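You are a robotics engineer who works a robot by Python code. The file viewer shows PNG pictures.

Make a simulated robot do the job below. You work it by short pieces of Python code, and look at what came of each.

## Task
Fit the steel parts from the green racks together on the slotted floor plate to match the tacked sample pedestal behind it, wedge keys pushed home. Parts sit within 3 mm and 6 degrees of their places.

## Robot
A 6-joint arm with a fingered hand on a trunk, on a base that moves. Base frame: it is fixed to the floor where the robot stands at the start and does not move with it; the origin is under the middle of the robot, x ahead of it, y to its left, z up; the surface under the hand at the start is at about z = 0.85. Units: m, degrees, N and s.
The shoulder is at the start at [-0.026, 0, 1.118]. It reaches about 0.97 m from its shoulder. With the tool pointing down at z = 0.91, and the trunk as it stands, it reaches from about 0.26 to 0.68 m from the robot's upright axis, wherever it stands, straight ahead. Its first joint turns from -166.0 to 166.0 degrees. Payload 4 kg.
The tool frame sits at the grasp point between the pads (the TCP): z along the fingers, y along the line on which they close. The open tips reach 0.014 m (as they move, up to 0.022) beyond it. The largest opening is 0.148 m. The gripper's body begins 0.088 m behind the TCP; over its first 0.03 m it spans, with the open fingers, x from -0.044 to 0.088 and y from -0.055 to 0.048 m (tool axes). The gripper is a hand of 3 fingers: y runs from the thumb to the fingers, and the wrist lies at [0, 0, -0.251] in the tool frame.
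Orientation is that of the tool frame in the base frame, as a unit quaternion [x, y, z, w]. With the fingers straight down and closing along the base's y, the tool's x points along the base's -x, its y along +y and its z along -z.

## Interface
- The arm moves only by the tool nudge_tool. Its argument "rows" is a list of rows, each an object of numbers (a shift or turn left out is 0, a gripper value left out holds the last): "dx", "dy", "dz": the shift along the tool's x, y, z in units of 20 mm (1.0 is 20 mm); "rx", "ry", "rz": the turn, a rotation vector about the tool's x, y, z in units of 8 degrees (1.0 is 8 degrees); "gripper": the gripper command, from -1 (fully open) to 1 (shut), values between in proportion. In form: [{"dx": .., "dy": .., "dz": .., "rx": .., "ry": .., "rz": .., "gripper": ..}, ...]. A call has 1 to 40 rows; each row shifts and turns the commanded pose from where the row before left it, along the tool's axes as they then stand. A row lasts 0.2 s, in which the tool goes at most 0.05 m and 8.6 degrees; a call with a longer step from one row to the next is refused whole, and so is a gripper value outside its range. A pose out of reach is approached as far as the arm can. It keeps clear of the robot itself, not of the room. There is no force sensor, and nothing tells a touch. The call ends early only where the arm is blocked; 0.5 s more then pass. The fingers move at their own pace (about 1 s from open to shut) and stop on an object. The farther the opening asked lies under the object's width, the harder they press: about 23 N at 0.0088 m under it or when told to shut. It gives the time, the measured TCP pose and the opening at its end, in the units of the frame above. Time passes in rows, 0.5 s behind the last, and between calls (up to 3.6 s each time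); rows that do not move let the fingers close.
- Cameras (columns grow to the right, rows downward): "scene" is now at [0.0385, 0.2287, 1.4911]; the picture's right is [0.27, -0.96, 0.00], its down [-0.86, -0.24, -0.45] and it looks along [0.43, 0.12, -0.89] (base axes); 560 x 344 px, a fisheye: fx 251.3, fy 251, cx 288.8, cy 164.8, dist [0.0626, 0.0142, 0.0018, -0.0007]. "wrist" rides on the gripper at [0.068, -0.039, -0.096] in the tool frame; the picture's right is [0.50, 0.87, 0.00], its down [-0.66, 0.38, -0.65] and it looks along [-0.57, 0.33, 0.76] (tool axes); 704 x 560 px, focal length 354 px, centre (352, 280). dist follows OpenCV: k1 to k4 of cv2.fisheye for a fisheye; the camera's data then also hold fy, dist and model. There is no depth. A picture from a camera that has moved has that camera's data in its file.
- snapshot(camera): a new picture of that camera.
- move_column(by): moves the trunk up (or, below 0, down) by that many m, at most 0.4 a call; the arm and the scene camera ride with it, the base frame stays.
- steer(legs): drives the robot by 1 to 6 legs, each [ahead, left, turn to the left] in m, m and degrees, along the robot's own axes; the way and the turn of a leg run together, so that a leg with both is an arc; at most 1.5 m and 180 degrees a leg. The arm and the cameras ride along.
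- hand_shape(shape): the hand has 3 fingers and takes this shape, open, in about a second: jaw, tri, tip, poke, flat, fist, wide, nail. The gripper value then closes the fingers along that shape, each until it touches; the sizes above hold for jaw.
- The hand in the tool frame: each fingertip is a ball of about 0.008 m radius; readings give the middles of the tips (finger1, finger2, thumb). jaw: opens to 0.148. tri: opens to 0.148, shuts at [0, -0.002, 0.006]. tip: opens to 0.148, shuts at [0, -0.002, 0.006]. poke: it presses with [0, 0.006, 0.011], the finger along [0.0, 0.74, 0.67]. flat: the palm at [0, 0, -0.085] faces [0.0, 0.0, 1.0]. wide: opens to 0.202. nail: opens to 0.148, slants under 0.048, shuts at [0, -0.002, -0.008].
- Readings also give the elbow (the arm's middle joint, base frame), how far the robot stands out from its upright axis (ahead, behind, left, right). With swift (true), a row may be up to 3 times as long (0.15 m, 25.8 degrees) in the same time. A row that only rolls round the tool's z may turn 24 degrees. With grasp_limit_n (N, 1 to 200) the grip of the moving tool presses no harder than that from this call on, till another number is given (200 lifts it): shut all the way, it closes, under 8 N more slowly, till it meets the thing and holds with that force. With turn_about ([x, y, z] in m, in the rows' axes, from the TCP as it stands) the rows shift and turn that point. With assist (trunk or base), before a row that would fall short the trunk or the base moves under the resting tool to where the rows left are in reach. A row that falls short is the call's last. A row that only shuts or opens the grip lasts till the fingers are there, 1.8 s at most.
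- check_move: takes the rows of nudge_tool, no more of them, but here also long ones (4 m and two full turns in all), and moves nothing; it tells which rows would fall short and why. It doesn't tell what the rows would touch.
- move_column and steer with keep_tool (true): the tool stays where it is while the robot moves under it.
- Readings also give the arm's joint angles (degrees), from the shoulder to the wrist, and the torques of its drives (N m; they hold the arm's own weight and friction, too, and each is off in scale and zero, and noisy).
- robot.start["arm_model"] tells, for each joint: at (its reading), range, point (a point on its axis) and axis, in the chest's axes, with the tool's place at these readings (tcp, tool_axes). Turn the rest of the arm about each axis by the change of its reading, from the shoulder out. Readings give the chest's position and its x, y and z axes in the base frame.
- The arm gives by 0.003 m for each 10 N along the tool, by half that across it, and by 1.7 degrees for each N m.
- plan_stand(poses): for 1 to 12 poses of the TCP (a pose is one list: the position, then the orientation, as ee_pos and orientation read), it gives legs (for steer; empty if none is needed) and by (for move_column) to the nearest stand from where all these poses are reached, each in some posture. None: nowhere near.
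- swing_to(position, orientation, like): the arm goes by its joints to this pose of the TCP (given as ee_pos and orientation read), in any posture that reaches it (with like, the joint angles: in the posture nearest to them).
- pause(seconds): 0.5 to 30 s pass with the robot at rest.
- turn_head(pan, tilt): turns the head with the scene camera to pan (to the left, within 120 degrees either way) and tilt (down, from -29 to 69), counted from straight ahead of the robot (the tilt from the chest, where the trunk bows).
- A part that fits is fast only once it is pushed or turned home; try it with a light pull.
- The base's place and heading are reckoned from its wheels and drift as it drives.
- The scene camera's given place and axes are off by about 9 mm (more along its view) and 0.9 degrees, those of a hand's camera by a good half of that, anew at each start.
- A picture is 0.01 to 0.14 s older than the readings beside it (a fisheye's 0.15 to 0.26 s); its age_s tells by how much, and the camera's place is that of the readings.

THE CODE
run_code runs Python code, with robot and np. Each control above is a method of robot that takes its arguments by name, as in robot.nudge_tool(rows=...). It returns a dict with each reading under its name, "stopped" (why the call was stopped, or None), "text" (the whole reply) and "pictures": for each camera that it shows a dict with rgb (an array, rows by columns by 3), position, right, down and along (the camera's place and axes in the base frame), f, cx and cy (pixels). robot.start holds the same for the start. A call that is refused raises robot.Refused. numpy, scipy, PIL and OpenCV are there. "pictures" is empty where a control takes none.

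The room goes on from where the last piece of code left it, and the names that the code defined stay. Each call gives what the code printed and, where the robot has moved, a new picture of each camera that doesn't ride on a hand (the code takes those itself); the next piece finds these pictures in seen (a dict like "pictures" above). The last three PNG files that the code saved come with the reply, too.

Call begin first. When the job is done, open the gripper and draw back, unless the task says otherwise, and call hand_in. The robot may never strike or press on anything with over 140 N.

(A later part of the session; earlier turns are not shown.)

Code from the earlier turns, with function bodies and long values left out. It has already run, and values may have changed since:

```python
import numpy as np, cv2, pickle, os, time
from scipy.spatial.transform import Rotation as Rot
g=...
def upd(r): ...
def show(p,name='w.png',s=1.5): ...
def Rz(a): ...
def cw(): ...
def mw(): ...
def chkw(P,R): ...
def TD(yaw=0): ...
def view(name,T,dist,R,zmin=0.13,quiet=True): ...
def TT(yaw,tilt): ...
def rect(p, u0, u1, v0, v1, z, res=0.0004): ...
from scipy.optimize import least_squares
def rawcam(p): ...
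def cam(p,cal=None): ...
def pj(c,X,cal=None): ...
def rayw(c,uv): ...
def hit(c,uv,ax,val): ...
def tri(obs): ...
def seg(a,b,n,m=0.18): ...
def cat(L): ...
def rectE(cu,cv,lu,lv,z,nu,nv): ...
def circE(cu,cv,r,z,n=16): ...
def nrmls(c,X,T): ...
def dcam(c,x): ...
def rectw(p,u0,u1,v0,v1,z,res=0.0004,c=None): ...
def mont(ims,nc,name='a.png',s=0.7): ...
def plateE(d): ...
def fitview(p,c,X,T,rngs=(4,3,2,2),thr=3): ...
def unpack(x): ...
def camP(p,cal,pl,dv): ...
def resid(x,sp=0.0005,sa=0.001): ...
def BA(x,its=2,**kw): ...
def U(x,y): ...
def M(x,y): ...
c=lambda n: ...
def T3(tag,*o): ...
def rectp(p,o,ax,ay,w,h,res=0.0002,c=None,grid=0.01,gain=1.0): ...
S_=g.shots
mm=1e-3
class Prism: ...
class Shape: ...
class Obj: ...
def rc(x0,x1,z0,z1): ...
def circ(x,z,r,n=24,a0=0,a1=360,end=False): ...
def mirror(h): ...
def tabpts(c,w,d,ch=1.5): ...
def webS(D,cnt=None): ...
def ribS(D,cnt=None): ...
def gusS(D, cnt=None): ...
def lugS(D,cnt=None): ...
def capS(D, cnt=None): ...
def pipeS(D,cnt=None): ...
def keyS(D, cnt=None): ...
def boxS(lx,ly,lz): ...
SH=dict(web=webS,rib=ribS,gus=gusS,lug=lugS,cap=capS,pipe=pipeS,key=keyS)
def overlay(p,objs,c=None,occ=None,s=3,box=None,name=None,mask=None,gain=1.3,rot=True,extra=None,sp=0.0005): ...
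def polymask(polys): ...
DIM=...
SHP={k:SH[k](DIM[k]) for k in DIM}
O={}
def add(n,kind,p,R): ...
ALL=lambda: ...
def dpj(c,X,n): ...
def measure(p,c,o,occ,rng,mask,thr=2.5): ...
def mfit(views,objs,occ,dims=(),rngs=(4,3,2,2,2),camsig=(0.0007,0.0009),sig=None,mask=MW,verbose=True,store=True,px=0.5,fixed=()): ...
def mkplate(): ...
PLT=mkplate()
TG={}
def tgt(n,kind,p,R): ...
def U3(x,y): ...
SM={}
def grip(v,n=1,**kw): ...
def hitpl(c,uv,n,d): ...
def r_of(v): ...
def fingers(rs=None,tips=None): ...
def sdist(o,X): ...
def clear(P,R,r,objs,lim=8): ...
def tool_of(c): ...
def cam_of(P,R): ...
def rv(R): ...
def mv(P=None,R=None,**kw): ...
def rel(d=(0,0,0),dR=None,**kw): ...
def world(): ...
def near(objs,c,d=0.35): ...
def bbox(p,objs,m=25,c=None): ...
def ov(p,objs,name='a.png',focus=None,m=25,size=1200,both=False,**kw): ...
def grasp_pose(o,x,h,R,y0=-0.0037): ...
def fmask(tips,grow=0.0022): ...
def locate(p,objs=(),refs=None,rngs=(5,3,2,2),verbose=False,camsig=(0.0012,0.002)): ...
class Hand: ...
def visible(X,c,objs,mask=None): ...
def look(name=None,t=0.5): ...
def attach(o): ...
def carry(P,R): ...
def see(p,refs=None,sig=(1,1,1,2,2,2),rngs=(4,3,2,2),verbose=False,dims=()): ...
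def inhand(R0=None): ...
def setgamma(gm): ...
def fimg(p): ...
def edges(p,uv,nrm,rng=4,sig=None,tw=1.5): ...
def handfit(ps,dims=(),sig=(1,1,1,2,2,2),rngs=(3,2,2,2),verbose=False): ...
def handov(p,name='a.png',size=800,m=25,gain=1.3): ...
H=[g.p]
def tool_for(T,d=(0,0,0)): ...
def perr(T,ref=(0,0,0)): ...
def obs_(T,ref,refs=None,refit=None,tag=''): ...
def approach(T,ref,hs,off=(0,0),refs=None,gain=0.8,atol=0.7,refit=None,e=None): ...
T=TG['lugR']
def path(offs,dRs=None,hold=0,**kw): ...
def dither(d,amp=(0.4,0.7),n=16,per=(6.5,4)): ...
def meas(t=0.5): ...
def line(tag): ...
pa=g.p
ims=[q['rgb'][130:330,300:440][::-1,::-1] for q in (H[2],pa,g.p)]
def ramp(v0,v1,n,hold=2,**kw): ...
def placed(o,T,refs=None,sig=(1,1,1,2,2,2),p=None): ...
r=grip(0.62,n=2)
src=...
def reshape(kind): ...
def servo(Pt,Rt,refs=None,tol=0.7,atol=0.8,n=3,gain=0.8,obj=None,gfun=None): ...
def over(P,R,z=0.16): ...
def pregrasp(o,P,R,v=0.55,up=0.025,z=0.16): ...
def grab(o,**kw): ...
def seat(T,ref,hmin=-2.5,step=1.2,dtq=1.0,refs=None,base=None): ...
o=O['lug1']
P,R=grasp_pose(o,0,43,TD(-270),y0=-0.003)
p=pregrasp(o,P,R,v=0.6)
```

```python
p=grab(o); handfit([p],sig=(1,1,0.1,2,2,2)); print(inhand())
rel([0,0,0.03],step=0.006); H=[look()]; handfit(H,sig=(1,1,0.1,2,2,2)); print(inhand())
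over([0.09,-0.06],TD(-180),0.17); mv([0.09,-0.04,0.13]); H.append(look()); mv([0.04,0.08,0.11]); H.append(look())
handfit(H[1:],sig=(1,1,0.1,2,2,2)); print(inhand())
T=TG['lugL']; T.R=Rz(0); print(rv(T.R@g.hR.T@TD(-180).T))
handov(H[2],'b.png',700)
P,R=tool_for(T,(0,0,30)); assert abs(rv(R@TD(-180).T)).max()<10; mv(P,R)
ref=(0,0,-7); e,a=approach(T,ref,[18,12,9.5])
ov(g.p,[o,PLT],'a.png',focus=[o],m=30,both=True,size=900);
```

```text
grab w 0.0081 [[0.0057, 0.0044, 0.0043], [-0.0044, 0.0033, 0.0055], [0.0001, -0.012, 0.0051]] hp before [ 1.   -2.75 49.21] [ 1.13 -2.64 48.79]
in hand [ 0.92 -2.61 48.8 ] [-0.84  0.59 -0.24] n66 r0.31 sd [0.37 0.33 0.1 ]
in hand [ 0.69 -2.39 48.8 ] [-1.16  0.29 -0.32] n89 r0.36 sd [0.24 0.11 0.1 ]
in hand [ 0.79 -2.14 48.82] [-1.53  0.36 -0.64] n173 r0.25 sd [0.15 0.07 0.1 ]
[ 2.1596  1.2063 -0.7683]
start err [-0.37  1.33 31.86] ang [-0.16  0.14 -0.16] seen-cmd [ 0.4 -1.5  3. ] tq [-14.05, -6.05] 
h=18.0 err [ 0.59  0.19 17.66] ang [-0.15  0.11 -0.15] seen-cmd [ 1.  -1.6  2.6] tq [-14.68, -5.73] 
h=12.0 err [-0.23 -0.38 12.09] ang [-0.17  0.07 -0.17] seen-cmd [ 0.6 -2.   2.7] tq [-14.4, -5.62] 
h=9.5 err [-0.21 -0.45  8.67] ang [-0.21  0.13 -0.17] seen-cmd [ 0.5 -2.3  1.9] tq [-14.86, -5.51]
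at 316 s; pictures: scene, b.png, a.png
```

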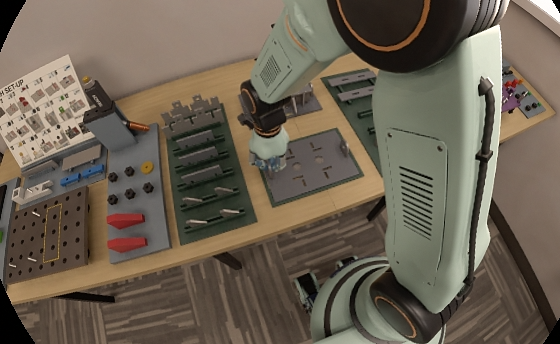

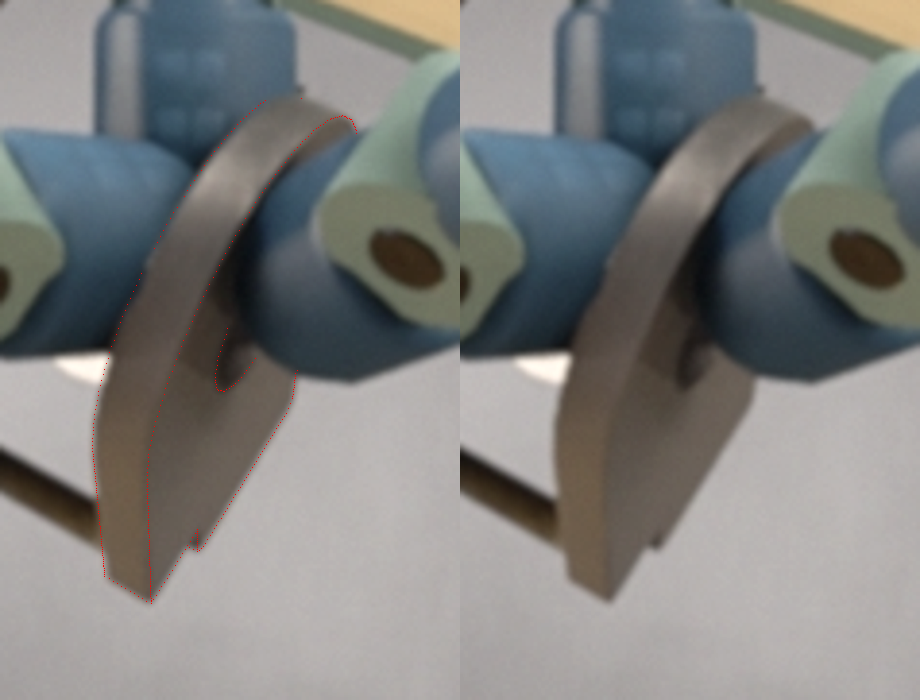

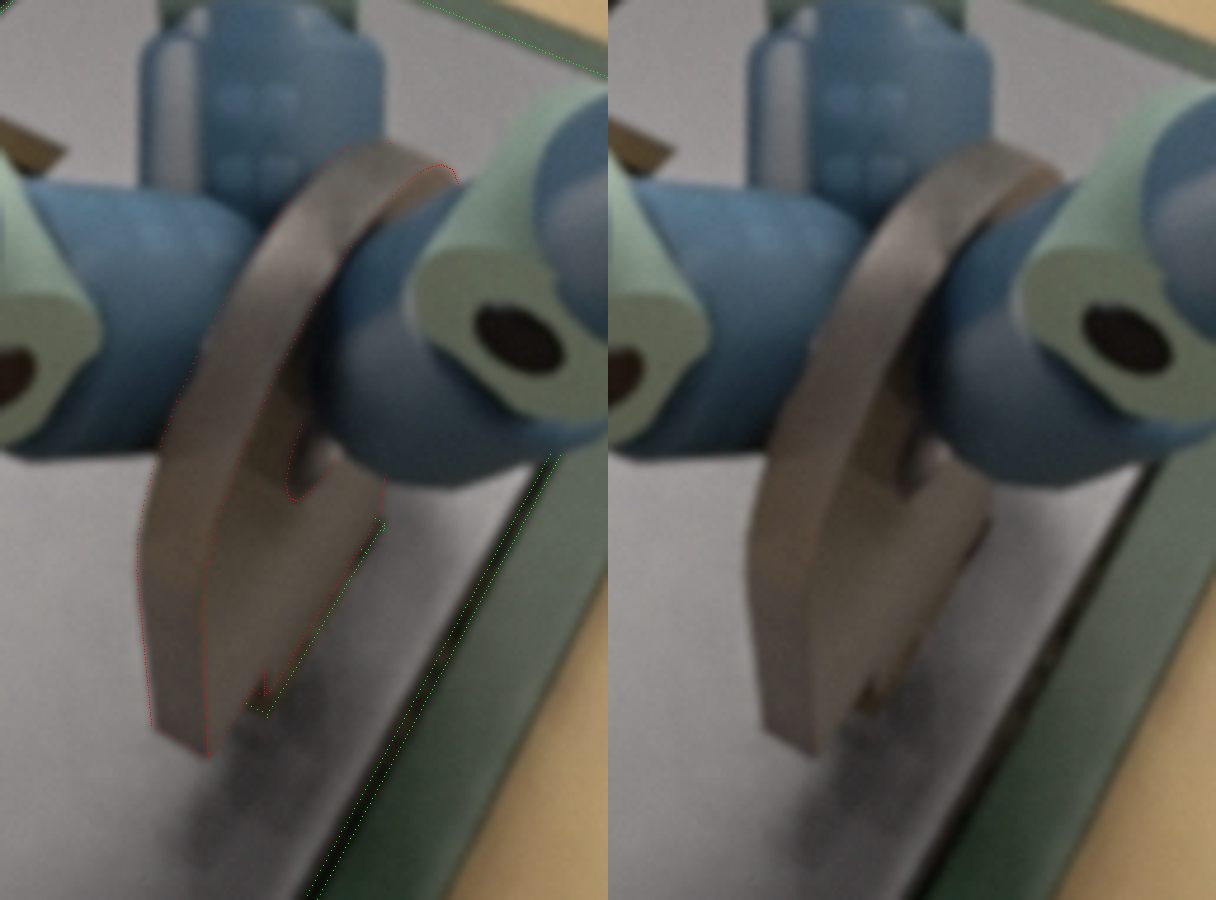

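```python
src=r'''
def seat(T,ref,hmin=-2.0,step=1.3,big=2.0,dtq=1.0,refs=None,base=None,corr=0.3):
    base=base or g.last['joint torques'][1]; e=perr(T,ref)[0]; h=e[2]
    while h>hmin:
        s=min(big,max(step,h-1.5)); rel([-e[0]*corr*mm,-e[1]*corr*mm,-s*mm],step=0.0012); h-=s; e,a=obs_(T,ref,refs,tag='seat %.1f'%h)
        if g.last['joint torques'][1]>base+dtq: print('contact at',e[2].round(2)); break
    return e
'''
open('h17.py','a').write(src); exec(src)
e=seat(T,ref)
ov(g.p,[o,PLT],'a.png',focus=[o],m=30,both=True,size=700);
```

```text
seat 6.7 err [-0.07 -0.12  6.92] ang [-0.14  0.12 -0.19] seen-cmd [ 0.6 -2.2  2.1] tq [-14.92, -5.57] 
seat 4.7 err [0.28 0.61 4.38] ang [-0.14  0.11 -0.18] seen-cmd [ 0.9 -1.5  1.6] tq [-14.94, -5.64] 
seat 2.7 err [0.42 0.45 2.65] ang [-0.14  0.14 -0.2 ] seen-cmd [ 1.1 -1.5  1.9] tq [-14.84, -5.57] 
seat 1.4 err [0.41 0.29 1.1 ] ang [-0.16  0.12 -0.19] seen-cmd [ 1.2 -1.5  1.6] tq [-14.96, -5.49] 
seat 0.1 err [ 0.09 -0.68  0.37] ang [-0.18  0.11 -0.17] seen-cmd [ 1.  -2.4  2.2] tq [-14.94, -5.52] 
seat -1.2 err [ 0.04 -0.58 -0.45] ang [-0.12  0.13 -0.19] seen-cmd [ 1.  -2.5  2.7] tq [-14.56, -5.41] 
seat -2.5 err [-0.47  0.15 -1.01] ang [-0.15  0.09 -0.17] seen-cmd [ 0.5 -1.9  3.4] tq [-13.62, -5.68] 
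contact at -1.01
at 324 s; pictures: scene, a.png
```

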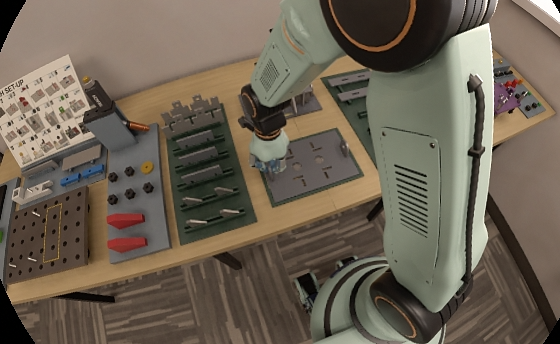

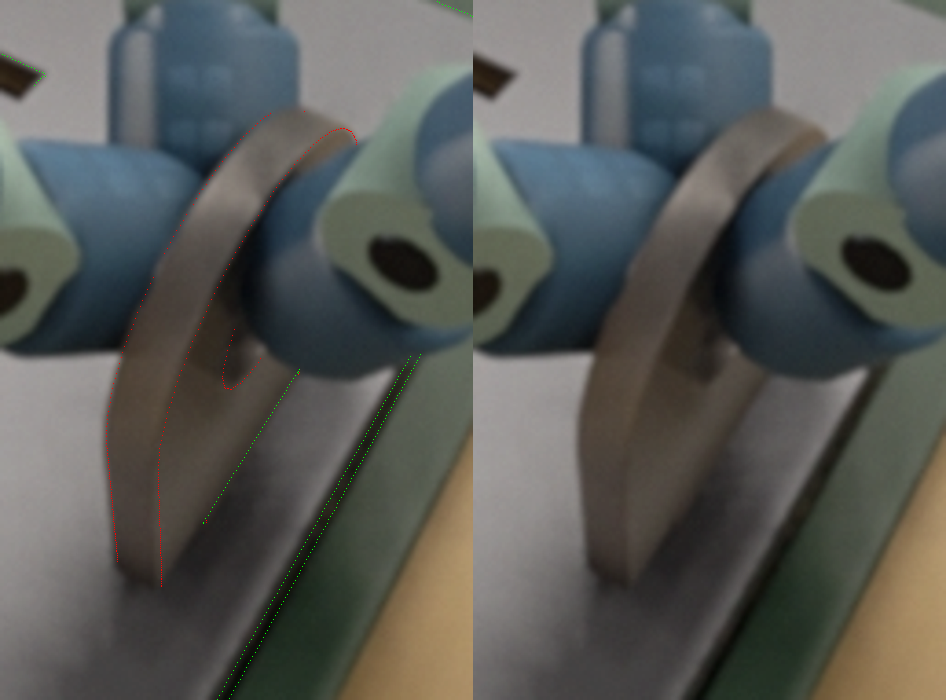

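```python
rel([0,0,0.0008]); r=grip(0.62,n=2); rel([0,0,0.03],step=0.008); p=placed(o,T); o.p[2]=0
ov(p,[o,PLT],'b.png',focus=[o],m=40,both=True,size=600)
over([0,0.18],TD(-135),0.15)
o=O['g12']; P,R=grasp_pose(o,-3,26,TD(-90),y0=-0.003)
p=pregrasp(o,P,R,v=0.6,up=0.035,z=0.15); ov(p,near(world(),cam(p)),focus=[o],m=90);
```

```text
lug1 -> lugL off [ 0.02  0.   -0.92] ang [ 0.17 -0.25 -0.58] (88, 0.3159552587863879) sd [0.47 0.28 0.7 ]
clear {'g12': (np.float64(3.7), 'f2', 0), 'bar': (np.float64(5.9), 'f1', 0)}
 servo 0 [-0.3 -2.5  0.2] [ 0.16 -0.15  0.48] cam shift [-0.2 -0.6  0.6]
 servo 1 [-0.3  0.5  0.3] [ 0.17 -0.13  0.44] cam shift [ 0.3 -0.3 -1. ]
 servo 0 [-0.6  2.3  0.8] [-0.15  0.09  0.32] cam shift [-0.2 -1.2 -0.6]
 servo 1 [-0.4  0.1  0.8] [-0.13  0.06  0.3 ] cam shift [-1.3 -1.  -0.7]
 servo 2 [ 0.1 -0.2 -0.8] [-0.03 -0.04  0.56] cam shift [-0.   0.5 -0.8]
 servo 3 [-0.7  0.4  1.1] [-0.16  0.22  0.08] cam shift [-0.6 -1.7 -1.2]
at 340 s; pictures: scene, b.png, a.png
```

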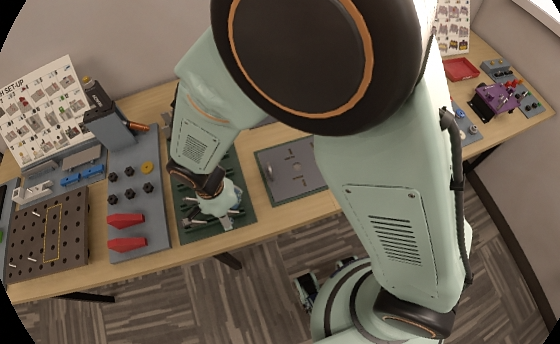

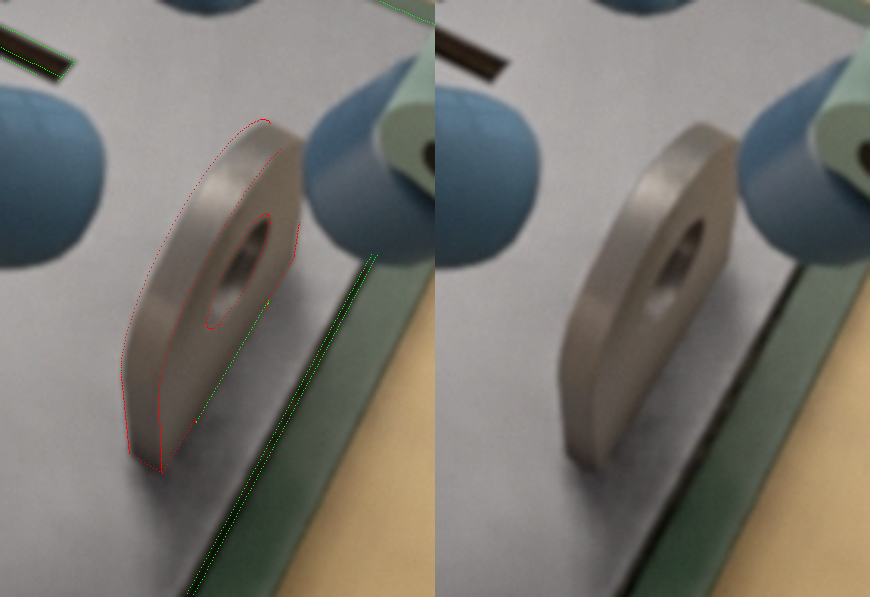

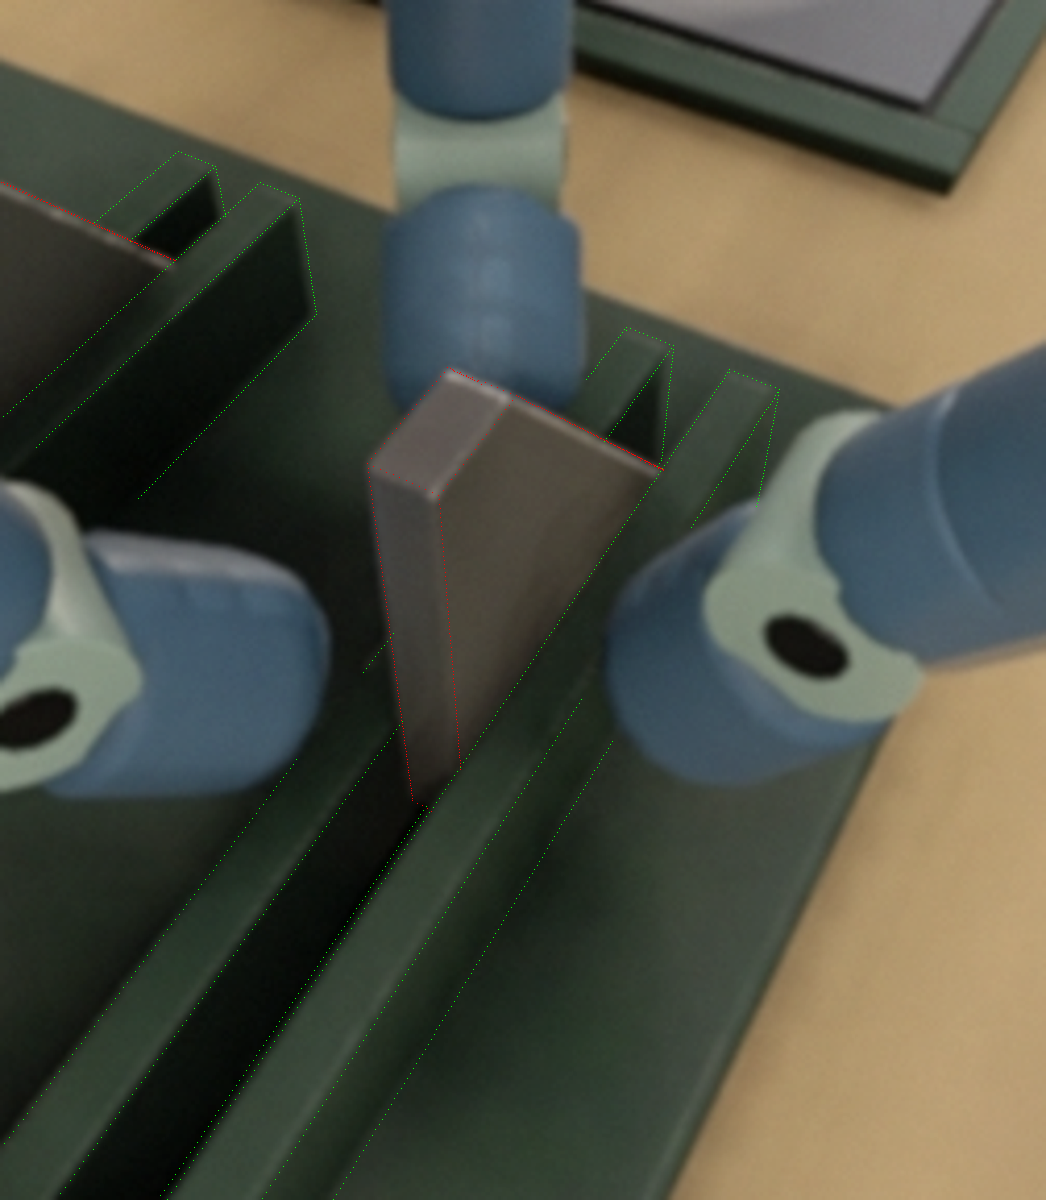

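```python
p=grab(o); handfit([p],sig=(1,1,0.1,2,2,2)); print(inhand())
rel([0,0,0.03],step=0.006); H=[look()]; handfit(H,sig=(1,1,0.1,2,2,2)); print(inhand())
over([0.06,0.1],TD(-45),0.14); over([0.09,0.0],TD(0),0.14); mv([0.10,-0.01,0.1]); H.append(look()); mv([0.05,-0.08,0.11]); H.append(look())
handfit(H[1:],sig=(1,1,0.1,2,2,2)); print(inhand())
handov(H[1],'a.png',800);handov(H[2],'b.png',800);
```

```text
grab w 0.006 [[0.0046, 0.004, 0.0042], [-0.0054, 0.0039, 0.005], [-0.0004, -0.0117, 0.0043]] hp before [-2.56 -3.91 30.87] [-2.91 -3.76 30.79]
in hand [-3.5  -3.45 30.77] [-1.24 -0.34  1.77] n49 r0.38 sd [0.19 0.32 0.1 ]
in hand [-2.36 -2.77 30.8 ] [-2.47  0.81 -1.4 ] n61 r0.48 sd [0.24 0.18 0.1 ]
in hand [-3.63 -2.77 30.78] [-2.89  0.32  1.34] n132 r0.26 sd [0.19 0.14 0.1 ]
at 352 s; pictures: scene, a.png, b.png
```

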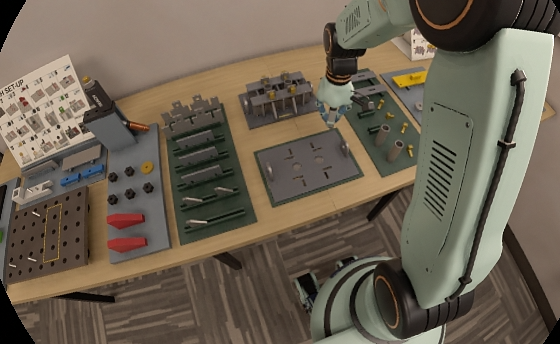

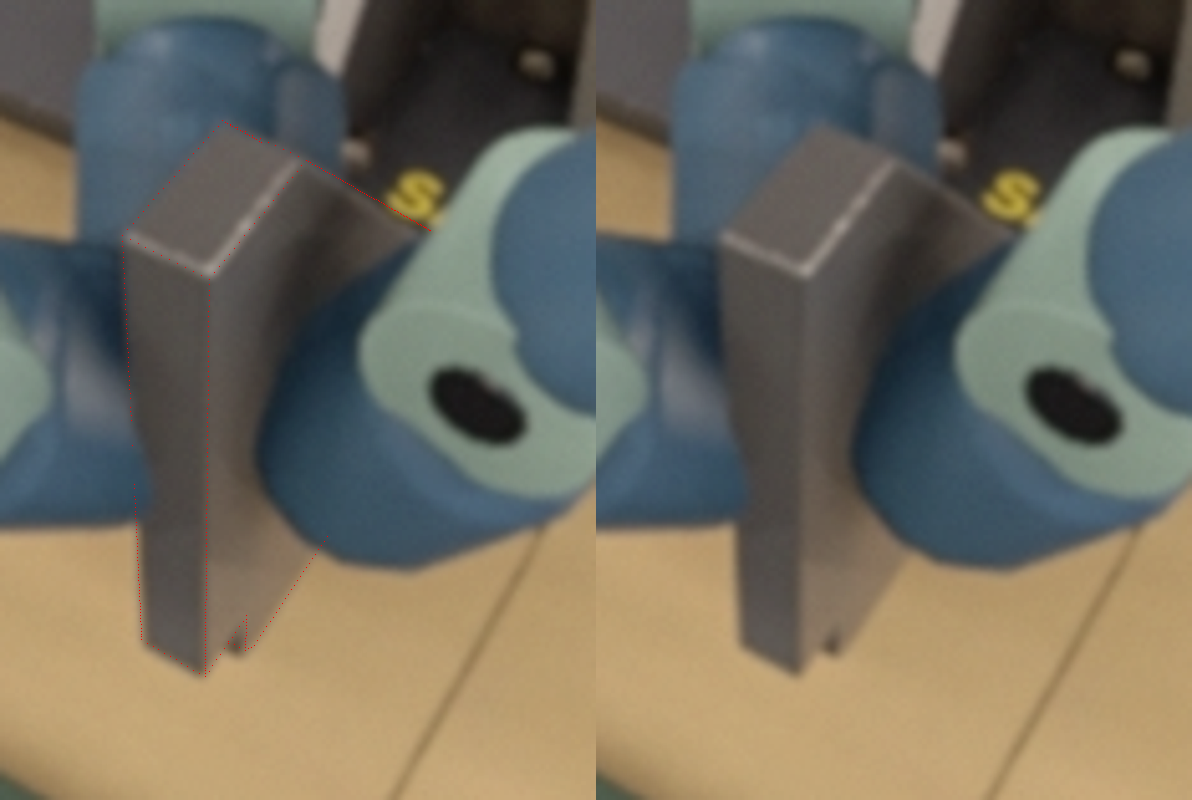

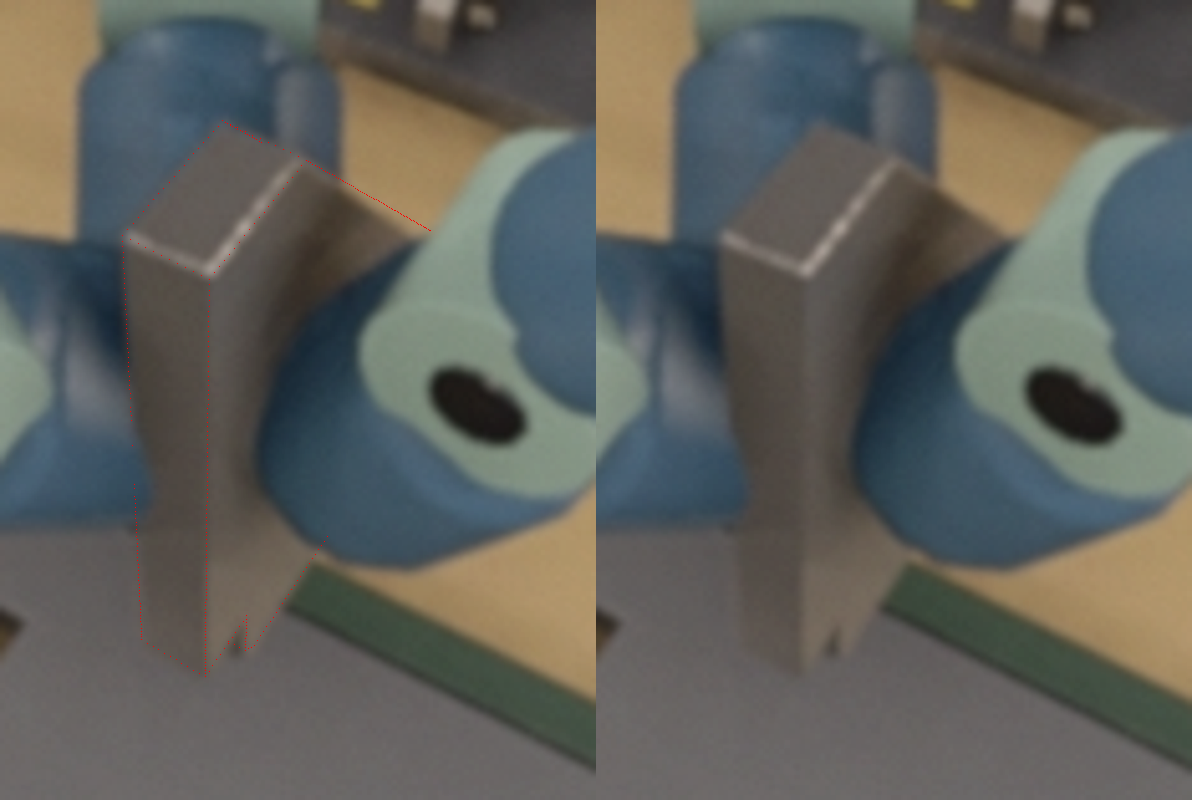

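```python
src=r'''
def hcost(ps):
    q=Obj('h',g.held.shape,g.hp,g.hR); ct=(g.HT,g.HR); tot=0;n=0
    for p in ps:
        k,uv,nn,off,st=measure(p,ct,q,[q],4,p['mask'],0.0)
        tot+=(np.minimum(st/10,1)*np.exp(-0.5*(off/0.6)**2)).sum(); n+=len(k)
    return tot,n
def multifit(ps,sig=(1,1,0.1,3,3,3),n=10,amp=(0.6,2.0),seed=0,show_=4):
    rs=np.random.RandomState(seed); hp0,hR0=g.hp.copy(),g.hR.copy(); res=[]
    for i in range(n):
        g.hp=hp0+(rs.randn(3)*[1,1,0]*amp[0]*mm if i else 0); g.hR=Rot.from_rotvec(np.radians(rs.randn(3)*amp[1]*(i>0))).as_matrix()@hR0
        handfit(ps,sig=sig,rngs=(5,4,3,2,2)); res.append((hcost(ps)[0],g.hp.copy(),g.hR.copy(),inhand()))
    res.sort(key=lambda r:-r[0])
    for r in res[:show_]: print(round(r[0],1),r[3])
    g.hp,g.hR=res[0][1],res[0][2]
'''
open('h18.py','w').write(src); exec(src)
multifit(H[1:],n=14,show_=14)
handov(H[1],'a.png',800);
```

```text
85.0 in hand [-4.09 -2.88 30.76] [-3.03 -0.09  2.59] n129 r0.26 sd [0.18 0.15 0.1 ]
84.7 in hand [-4.1  -2.9  30.76] [-3.04 -0.09  2.66] n129 r0.27 sd [0.18 0.15 0.1 ]
84.6 in hand [-4.07 -2.89 30.76] [-3.03 -0.06  2.57] n129 r0.26 sd [0.18 0.15 0.1 ]
84.5 in hand [-4.04 -2.89 30.76] [-3.01 -0.04  2.53] n125 r0.26 sd [0.18 0.15 0.1 ]
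84.4 in hand [-4.05 -2.9  30.76] [-3.02 -0.04  2.58] n126 r0.27 sd [0.18 0.15 0.1 ]
77.4 in hand [-4.02 -2.82 30.77] [-3.02 -0.03  2.24] n126 r0.26 sd [0.19 0.15 0.1 ]
74.5 in hand [-3.92 -2.78 30.77] [-2.99  0.06  1.9 ] n126 r0.26 sd [0.19 0.15 0.1 ]
61.6 in hand [-3.53 -2.64 30.81] [-2.07  1.04  0.44] n120 r0.39 sd [0.19 0.15 0.1 ]
59.3 in hand [-3.78 -2.67 30.8 ] [-2.26  0.39  0.92] n118 r0.41 sd [0.2  0.16 0.1 ]
43.9 in hand [-3.31 -3.44 30.78] [-8.36  0.86  3.06] n80 r0.42 sd [0.23 0.15 0.1 ]
34.7 in hand [-3.39 -2.15 30.77] [ 0.87  0.55 -2.27] n90 r0.67 sd [0.18 0.19 0.1 ]
32.6 in hand [-4.1  -1.88 30.78] [ 3.73 -1.89 -1.79] n69 r0.45 sd [0.15 0.19 0.1 ]
30.8 in hand [-2.85 -3.08 30.79] [-5.79  4.39  1.09] n67 r0.45 sd [0.18 0.14 0.1 ]
30.0 in hand [-2.28 -3.16 30.78] [-5.8   8.63  1.62] n66 r0.51 sd [0.25 0.13 0.1 ]
at 352 s; pictures: a.png
```

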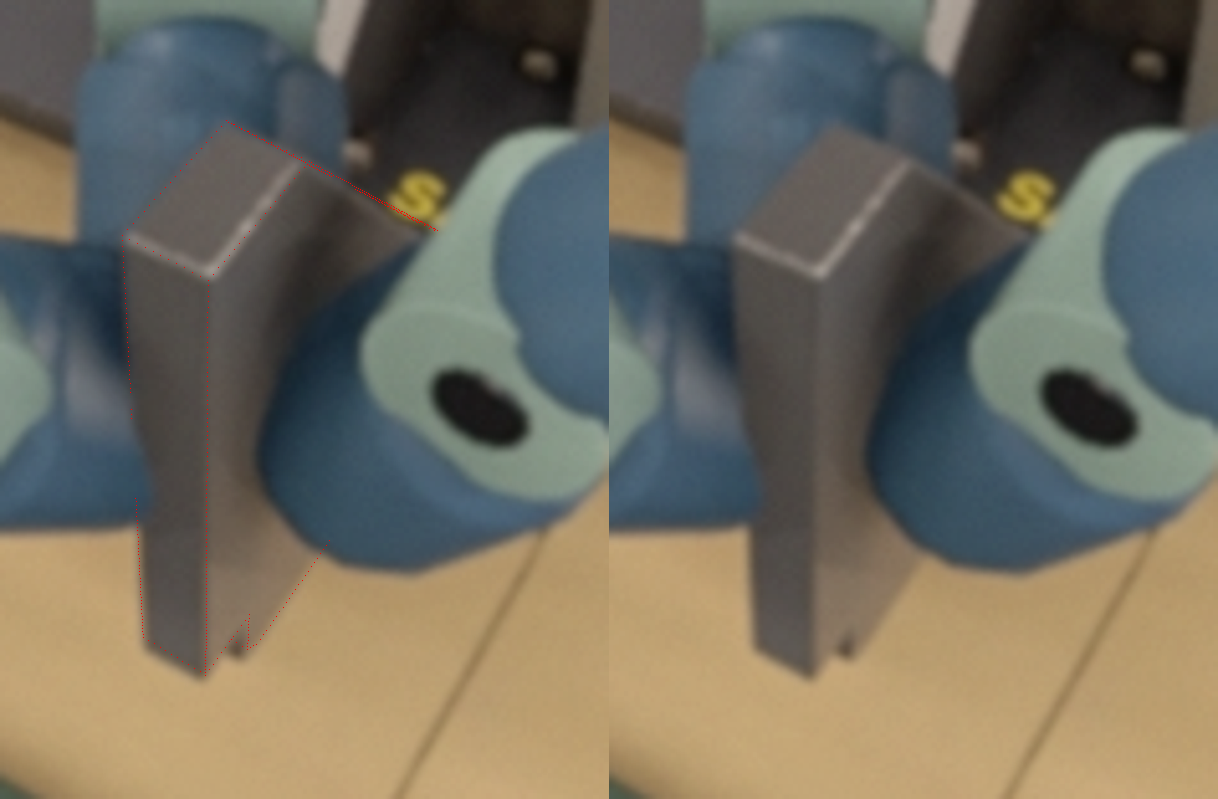

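```python
hp0,hR0_=g.hp.copy(),g.hR.copy(); ims=[]
for dz in (-3,-2,-1,0,1,2):
    g.hp=hp0+(hp0-g.HT)*(dz*mm/(hp0[2]-g.HT[2])); g.hR=hR0_.copy(); multifit(H[1:],n=5,amp=(0.3,1),show_=1)
    if dz in (-2,2): ims.append(handov(H[2],None,700)[:,:-480])
g.hp,g.hR=hp0,hR0_
print([i.shape for i in ims]); h=min(i.shape[0] for i in ims); show(np.hstack([i[:h] for i in ims]),'a.png',1)
im=H[1]['rgb'][185:300,320:400][::-1,::-1].astype(float); im=np.clip((im-40)*2.2,0,255).astype(np.uint8); show(np.ascontiguousarray(im),'b.png',10)
```

```text
72.3 in hand [-2.08 -3.74 27.81] [-3.39 -0.34  1.13] n131 r0.35 sd [0.15 0.14 0.1 ]
74.5 in hand [-2.63 -3.45 28.79] [-3.23 -0.13  1.33] n127 r0.30 sd [0.16 0.15 0.1 ]
87.4 in hand [-3.43 -3.19 29.77] [-3.16 -0.17  2.15] n135 r0.25 sd [0.14 0.15 0.1 ]
85.7 in hand [-4.1  -2.87 30.75] [-3.05 -0.1   2.55] n128 r0.26 sd [0.18 0.15 0.1 ]
76.1 in hand [-4.69 -2.65 31.74] [-2.91  0.09  3.26] n126 r0.31 sd [0.21 0.16 0.1 ]
69.2 in hand [-4.03 -2.13 32.78] [-2.45  0.86  0.38] n120 r0.28 sd [0.16 0.14 0.1 ]
[(699, 564, 3), (699, 550, 3)]
at 352 s; pictures: a.png, b.png
```

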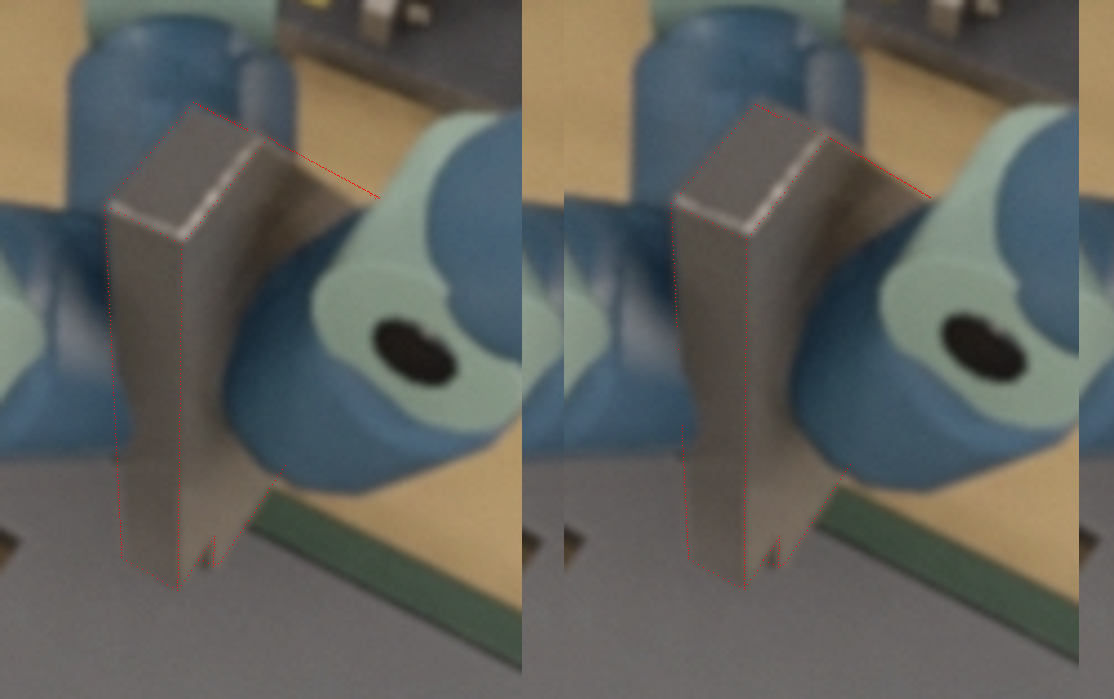

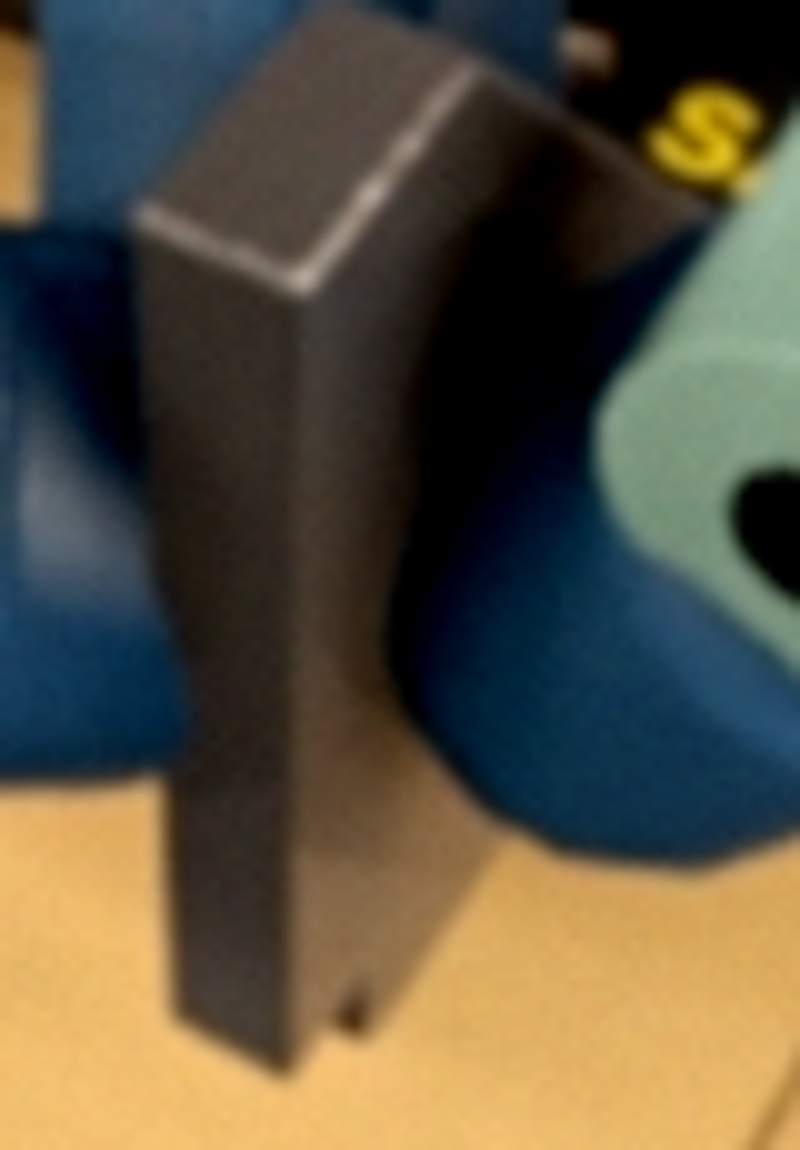

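```python
B=lambda x,y:np.array([400-x/10-0.5,300-y/10-0.5])
q=Obj('h',o.shape,g.hp,g.hR); ct=(g.HT,g.HR); D=DIM['gus']; print(D)
sy=np.sign((g.HT-g.hp)@g.hR[:,1])*3
def PP(x,y,z,hp=None,hR=None): 
    uv=pj(ct,(g.hp if hp is None else hp)+(g.hR if hR is None else hR)@(np.array([x,y,z])*mm))[0]; return np.round([(399.5-uv[0])*10,(299.5-uv[1])*10])
print(PP(D['x0'],-sy,D['H']),PP(D['x0'],sy,D['H']),PP(D['x2'],sy,D['H']),PP(D['x2'],-sy,D['H']),PP(D['x0'],-sy,0),PP(D['x0'],sy,0),PP(D['x1'],sy,D['h1']),PP(-10.75,sy,-7.6),PP(10.75,sy,-7.6))
ks=list(S_.keys()); print(ks[-8:])
ims=[S_[k]['rgb'][185:300,310:410][::-1,::-1] for k in ks[-5:]]
mont([np.clip((i.astype(float)-25)*2.2,0,255).astype(np.uint8) for i in ims[:4]],4,'a.png',4.5)
```

```text
{'x0': -17, 'x1': np.float64(25.98966098229112), 'x2': np.float64(-6.0405623832291395), 'H': 50.5, 'h1': 8.7, 'bw': 21.5, 'bd': 7.6, 't': 6}
[130. 210.] [298. 298.] [495.  66.] [333. -13.] [171. 994.] [ 293. 1069.] [825. 243.] [ 374. 1034.] [627. 676.]
['s148', 's149', 's150', 's151', 's152', 's153', 's154', 's155']
at 352 s; pictures: a.png
```

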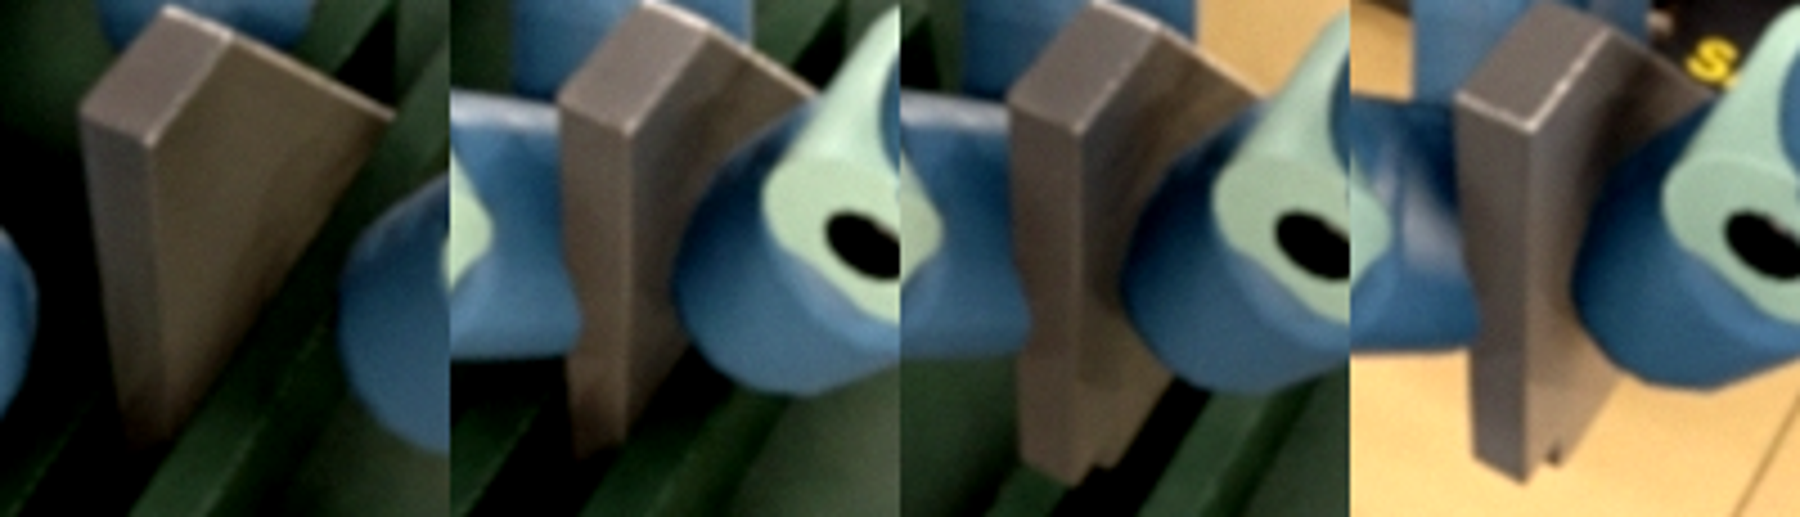

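```python
pts=[((D['x0'],-sy,D['H']),B(135,208)),((D['x0'],sy,D['H']),B(300,290)),((D['x2'],sy,D['H']),B(483,62)),((D['x2'],-sy,D['H']),B(335,-5))]
def f(x,free):
    hp=g.hp+x[:3]*mm; hR=Rot.from_rotvec(np.radians(x[3:6])).as_matrix()@g.hR; zb=x[6]*free
    pr=lambda X:pj(ct,hp+hR@(np.array(X,float)*mm))[0]
    r=[pr(X)-uv for X,uv in pts]+[pr((D['x0'],-sy,zb))-B(172,1018),pr((D['x0'],sy,zb))-B(288,1082)]
    def ld(a,b,uv):
        a=pr(a);b=pr(b);t=(b-a)/np.linalg.norm(b-a); return (uv-a)@[t[1],-t[0]]
    r.append([ld((D['x2'],sy,D['H']),(D['x1'],sy,D['h1']),B(705,208)),ld((-10,sy,x[7]),(10,sy,x[7]),B(365,1037)),ld((-10,sy,x[7]),(10,sy,x[7]),B(500,850)),(hp[2]*1000-30.4)/1.5,x[6]*0.01])
    return np.concatenate(r)
for free in (0,1):
    s=least_squares(f,np.r_[np.zeros(7),-7],args=(free,)); x=s.x
    print(np.round(g.hp*1000+x[:3],2),np.round(rv(Rot.from_rotvec(np.radians(x[3:6])).as_matrix()@g.hR@g.hR0.T),2),x[6:],np.round(s.fun,1))
p=S_['s151']; q=Obj('q',o.shape,[-0.0847,0.255,0.00465],Rz(-89.4)); b=bbox(p,[q],10)
a=overlay(p,[q],s=8,box=b,gain=3.5); b_=overlay(p,[],s=8,box=b,gain=3.5); show(np.hstack([a,b_]),'a.png',1)
p=S_['smp1']; b=bbox(p,[SM['gusNR']],10); a=overlay(p,[SM['gusNR']],s=9,box=b,gain=2.5); b_=overlay(p,[],s=9,box=b,gain=2.5); show(np.hstack([a,b_]),'b.png',1)
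```

```text
[-3.61 -2.74 31.97] [-2.38  1.28  1.72] [ 0.     -5.4417] [ 0.2  0.1 -0.  -0.1 -0.7 -0.4  0.6  0.5  0.4  0.3 -0.3 -0.6 -0.5  0.2 -0.2  1.   0. ]
[-2.7  -3.41 31.4 ] [-1.98  1.74  1.66] [ 1.5537 -3.425 ] [ 0.4  0.1 -0.  -0.1 -0.9 -0.4  0.6  0.5  0.4  0.4 -0.5 -0.5 -0.   0.2 -0.2  0.7  0. ]
at 352 s; pictures: a.png, b.png
```

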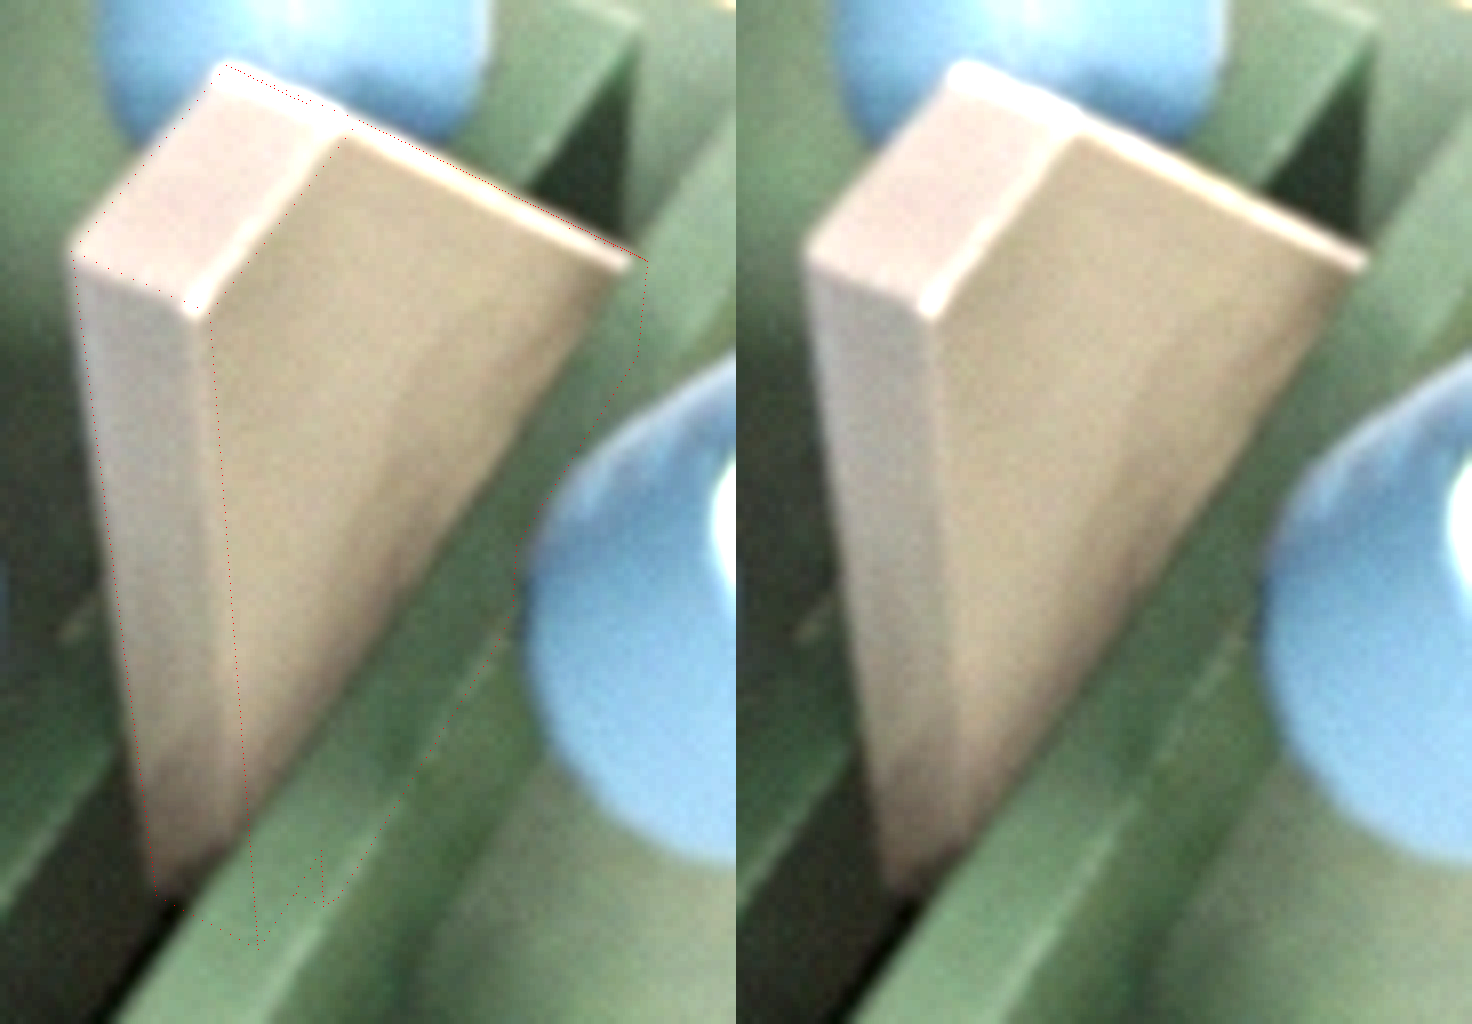

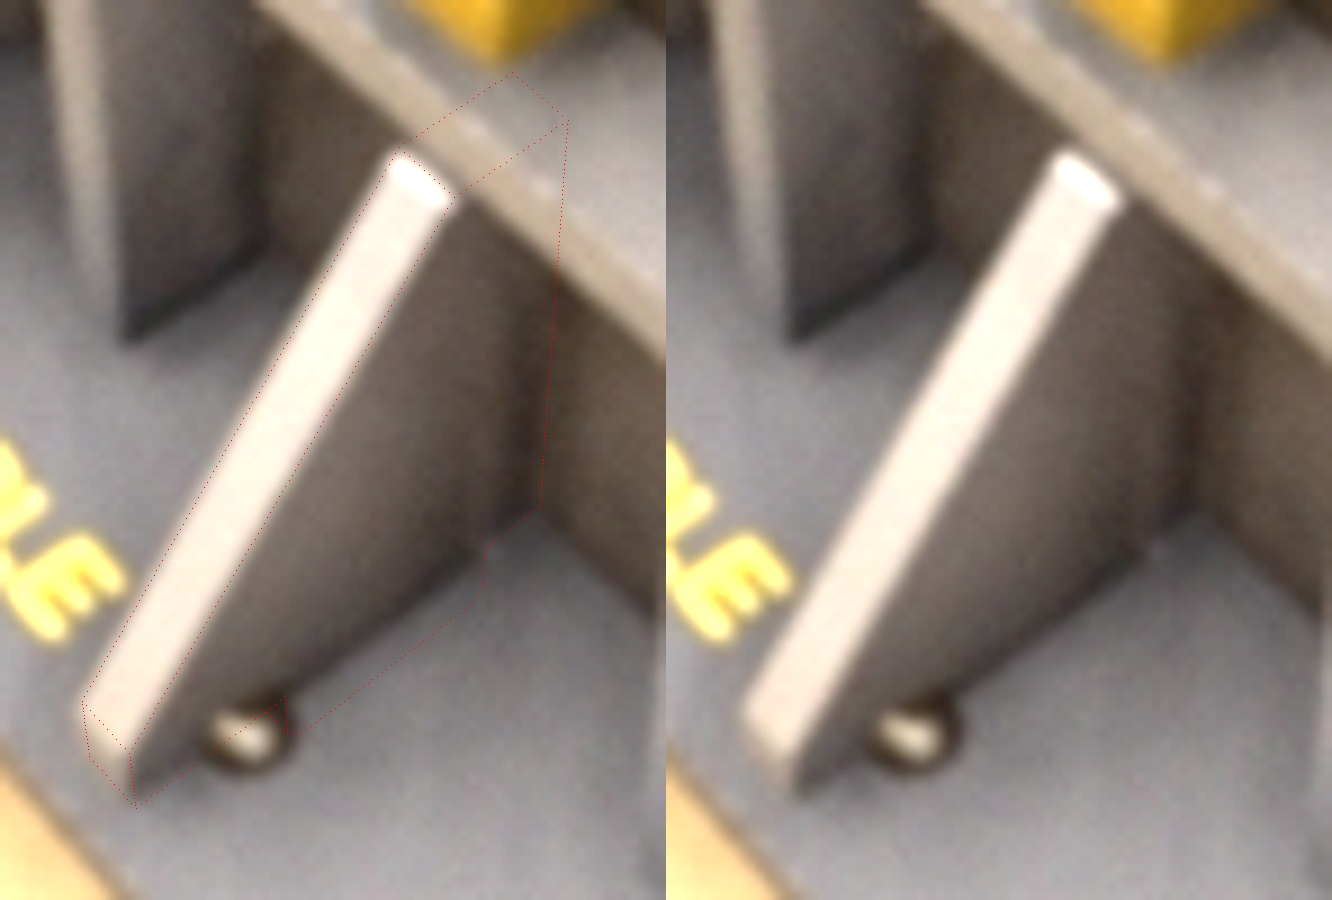

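```python
g.hp=np.array([-3.65,-2.9,31.0])*mm; g.hR=Rot.from_rotvec(np.radians([-2.75,0.6,1.9])).as_matrix()@g.hR0
for n in TG:
    if n.startswith('gus'): TG[n].p[0]=np.sign(TG[n].p[0])*0.0553
T=TG['gusFR']; P,R=tool_for(T,(0,0,30)); print(rv(R@TD(0).T),clear(*tool_for(T),r_of(0.6),[q for q in world() if q is not o])); mv(P+[0,0,0.03],R); mv(P,R)
ref=(0,0,-7); e,a=approach(T,ref,[18,12,9.5])
ov(g.p,[o,PLT],'a.png',focus=[o],m=30,both=True,size=900);
```

```text
[-2.2731 -0.624   1.2075] {}
start err [ 2.67  0.09 29.5 ] ang [ 0.29 -0.02 -0.21] seen-cmd [ 3.3 -3.1  0.6] tq [-16.25, -5.78] 
h=18.0 err [ 0.26 -0.11 18.61] ang [ 0.27 -0.09 -0.23] seen-cmd [ 3.  -3.2  1.2] tq [-15.84, -5.73] 
h=12.0 err [-1.    0.43 11.52] ang [ 0.28 -0.   -0.2 ] seen-cmd [ 2.  -2.8  0.8] tq [-16.3, -5.57] 
h=9.5 err [-0.02  0.08  9.73] ang [ 0.23 -0.08 -0.22] seen-cmd [ 2.1 -2.7  1. ] tq [-16.07, -5.64]
at 358 s; pictures: scene, a.png
```

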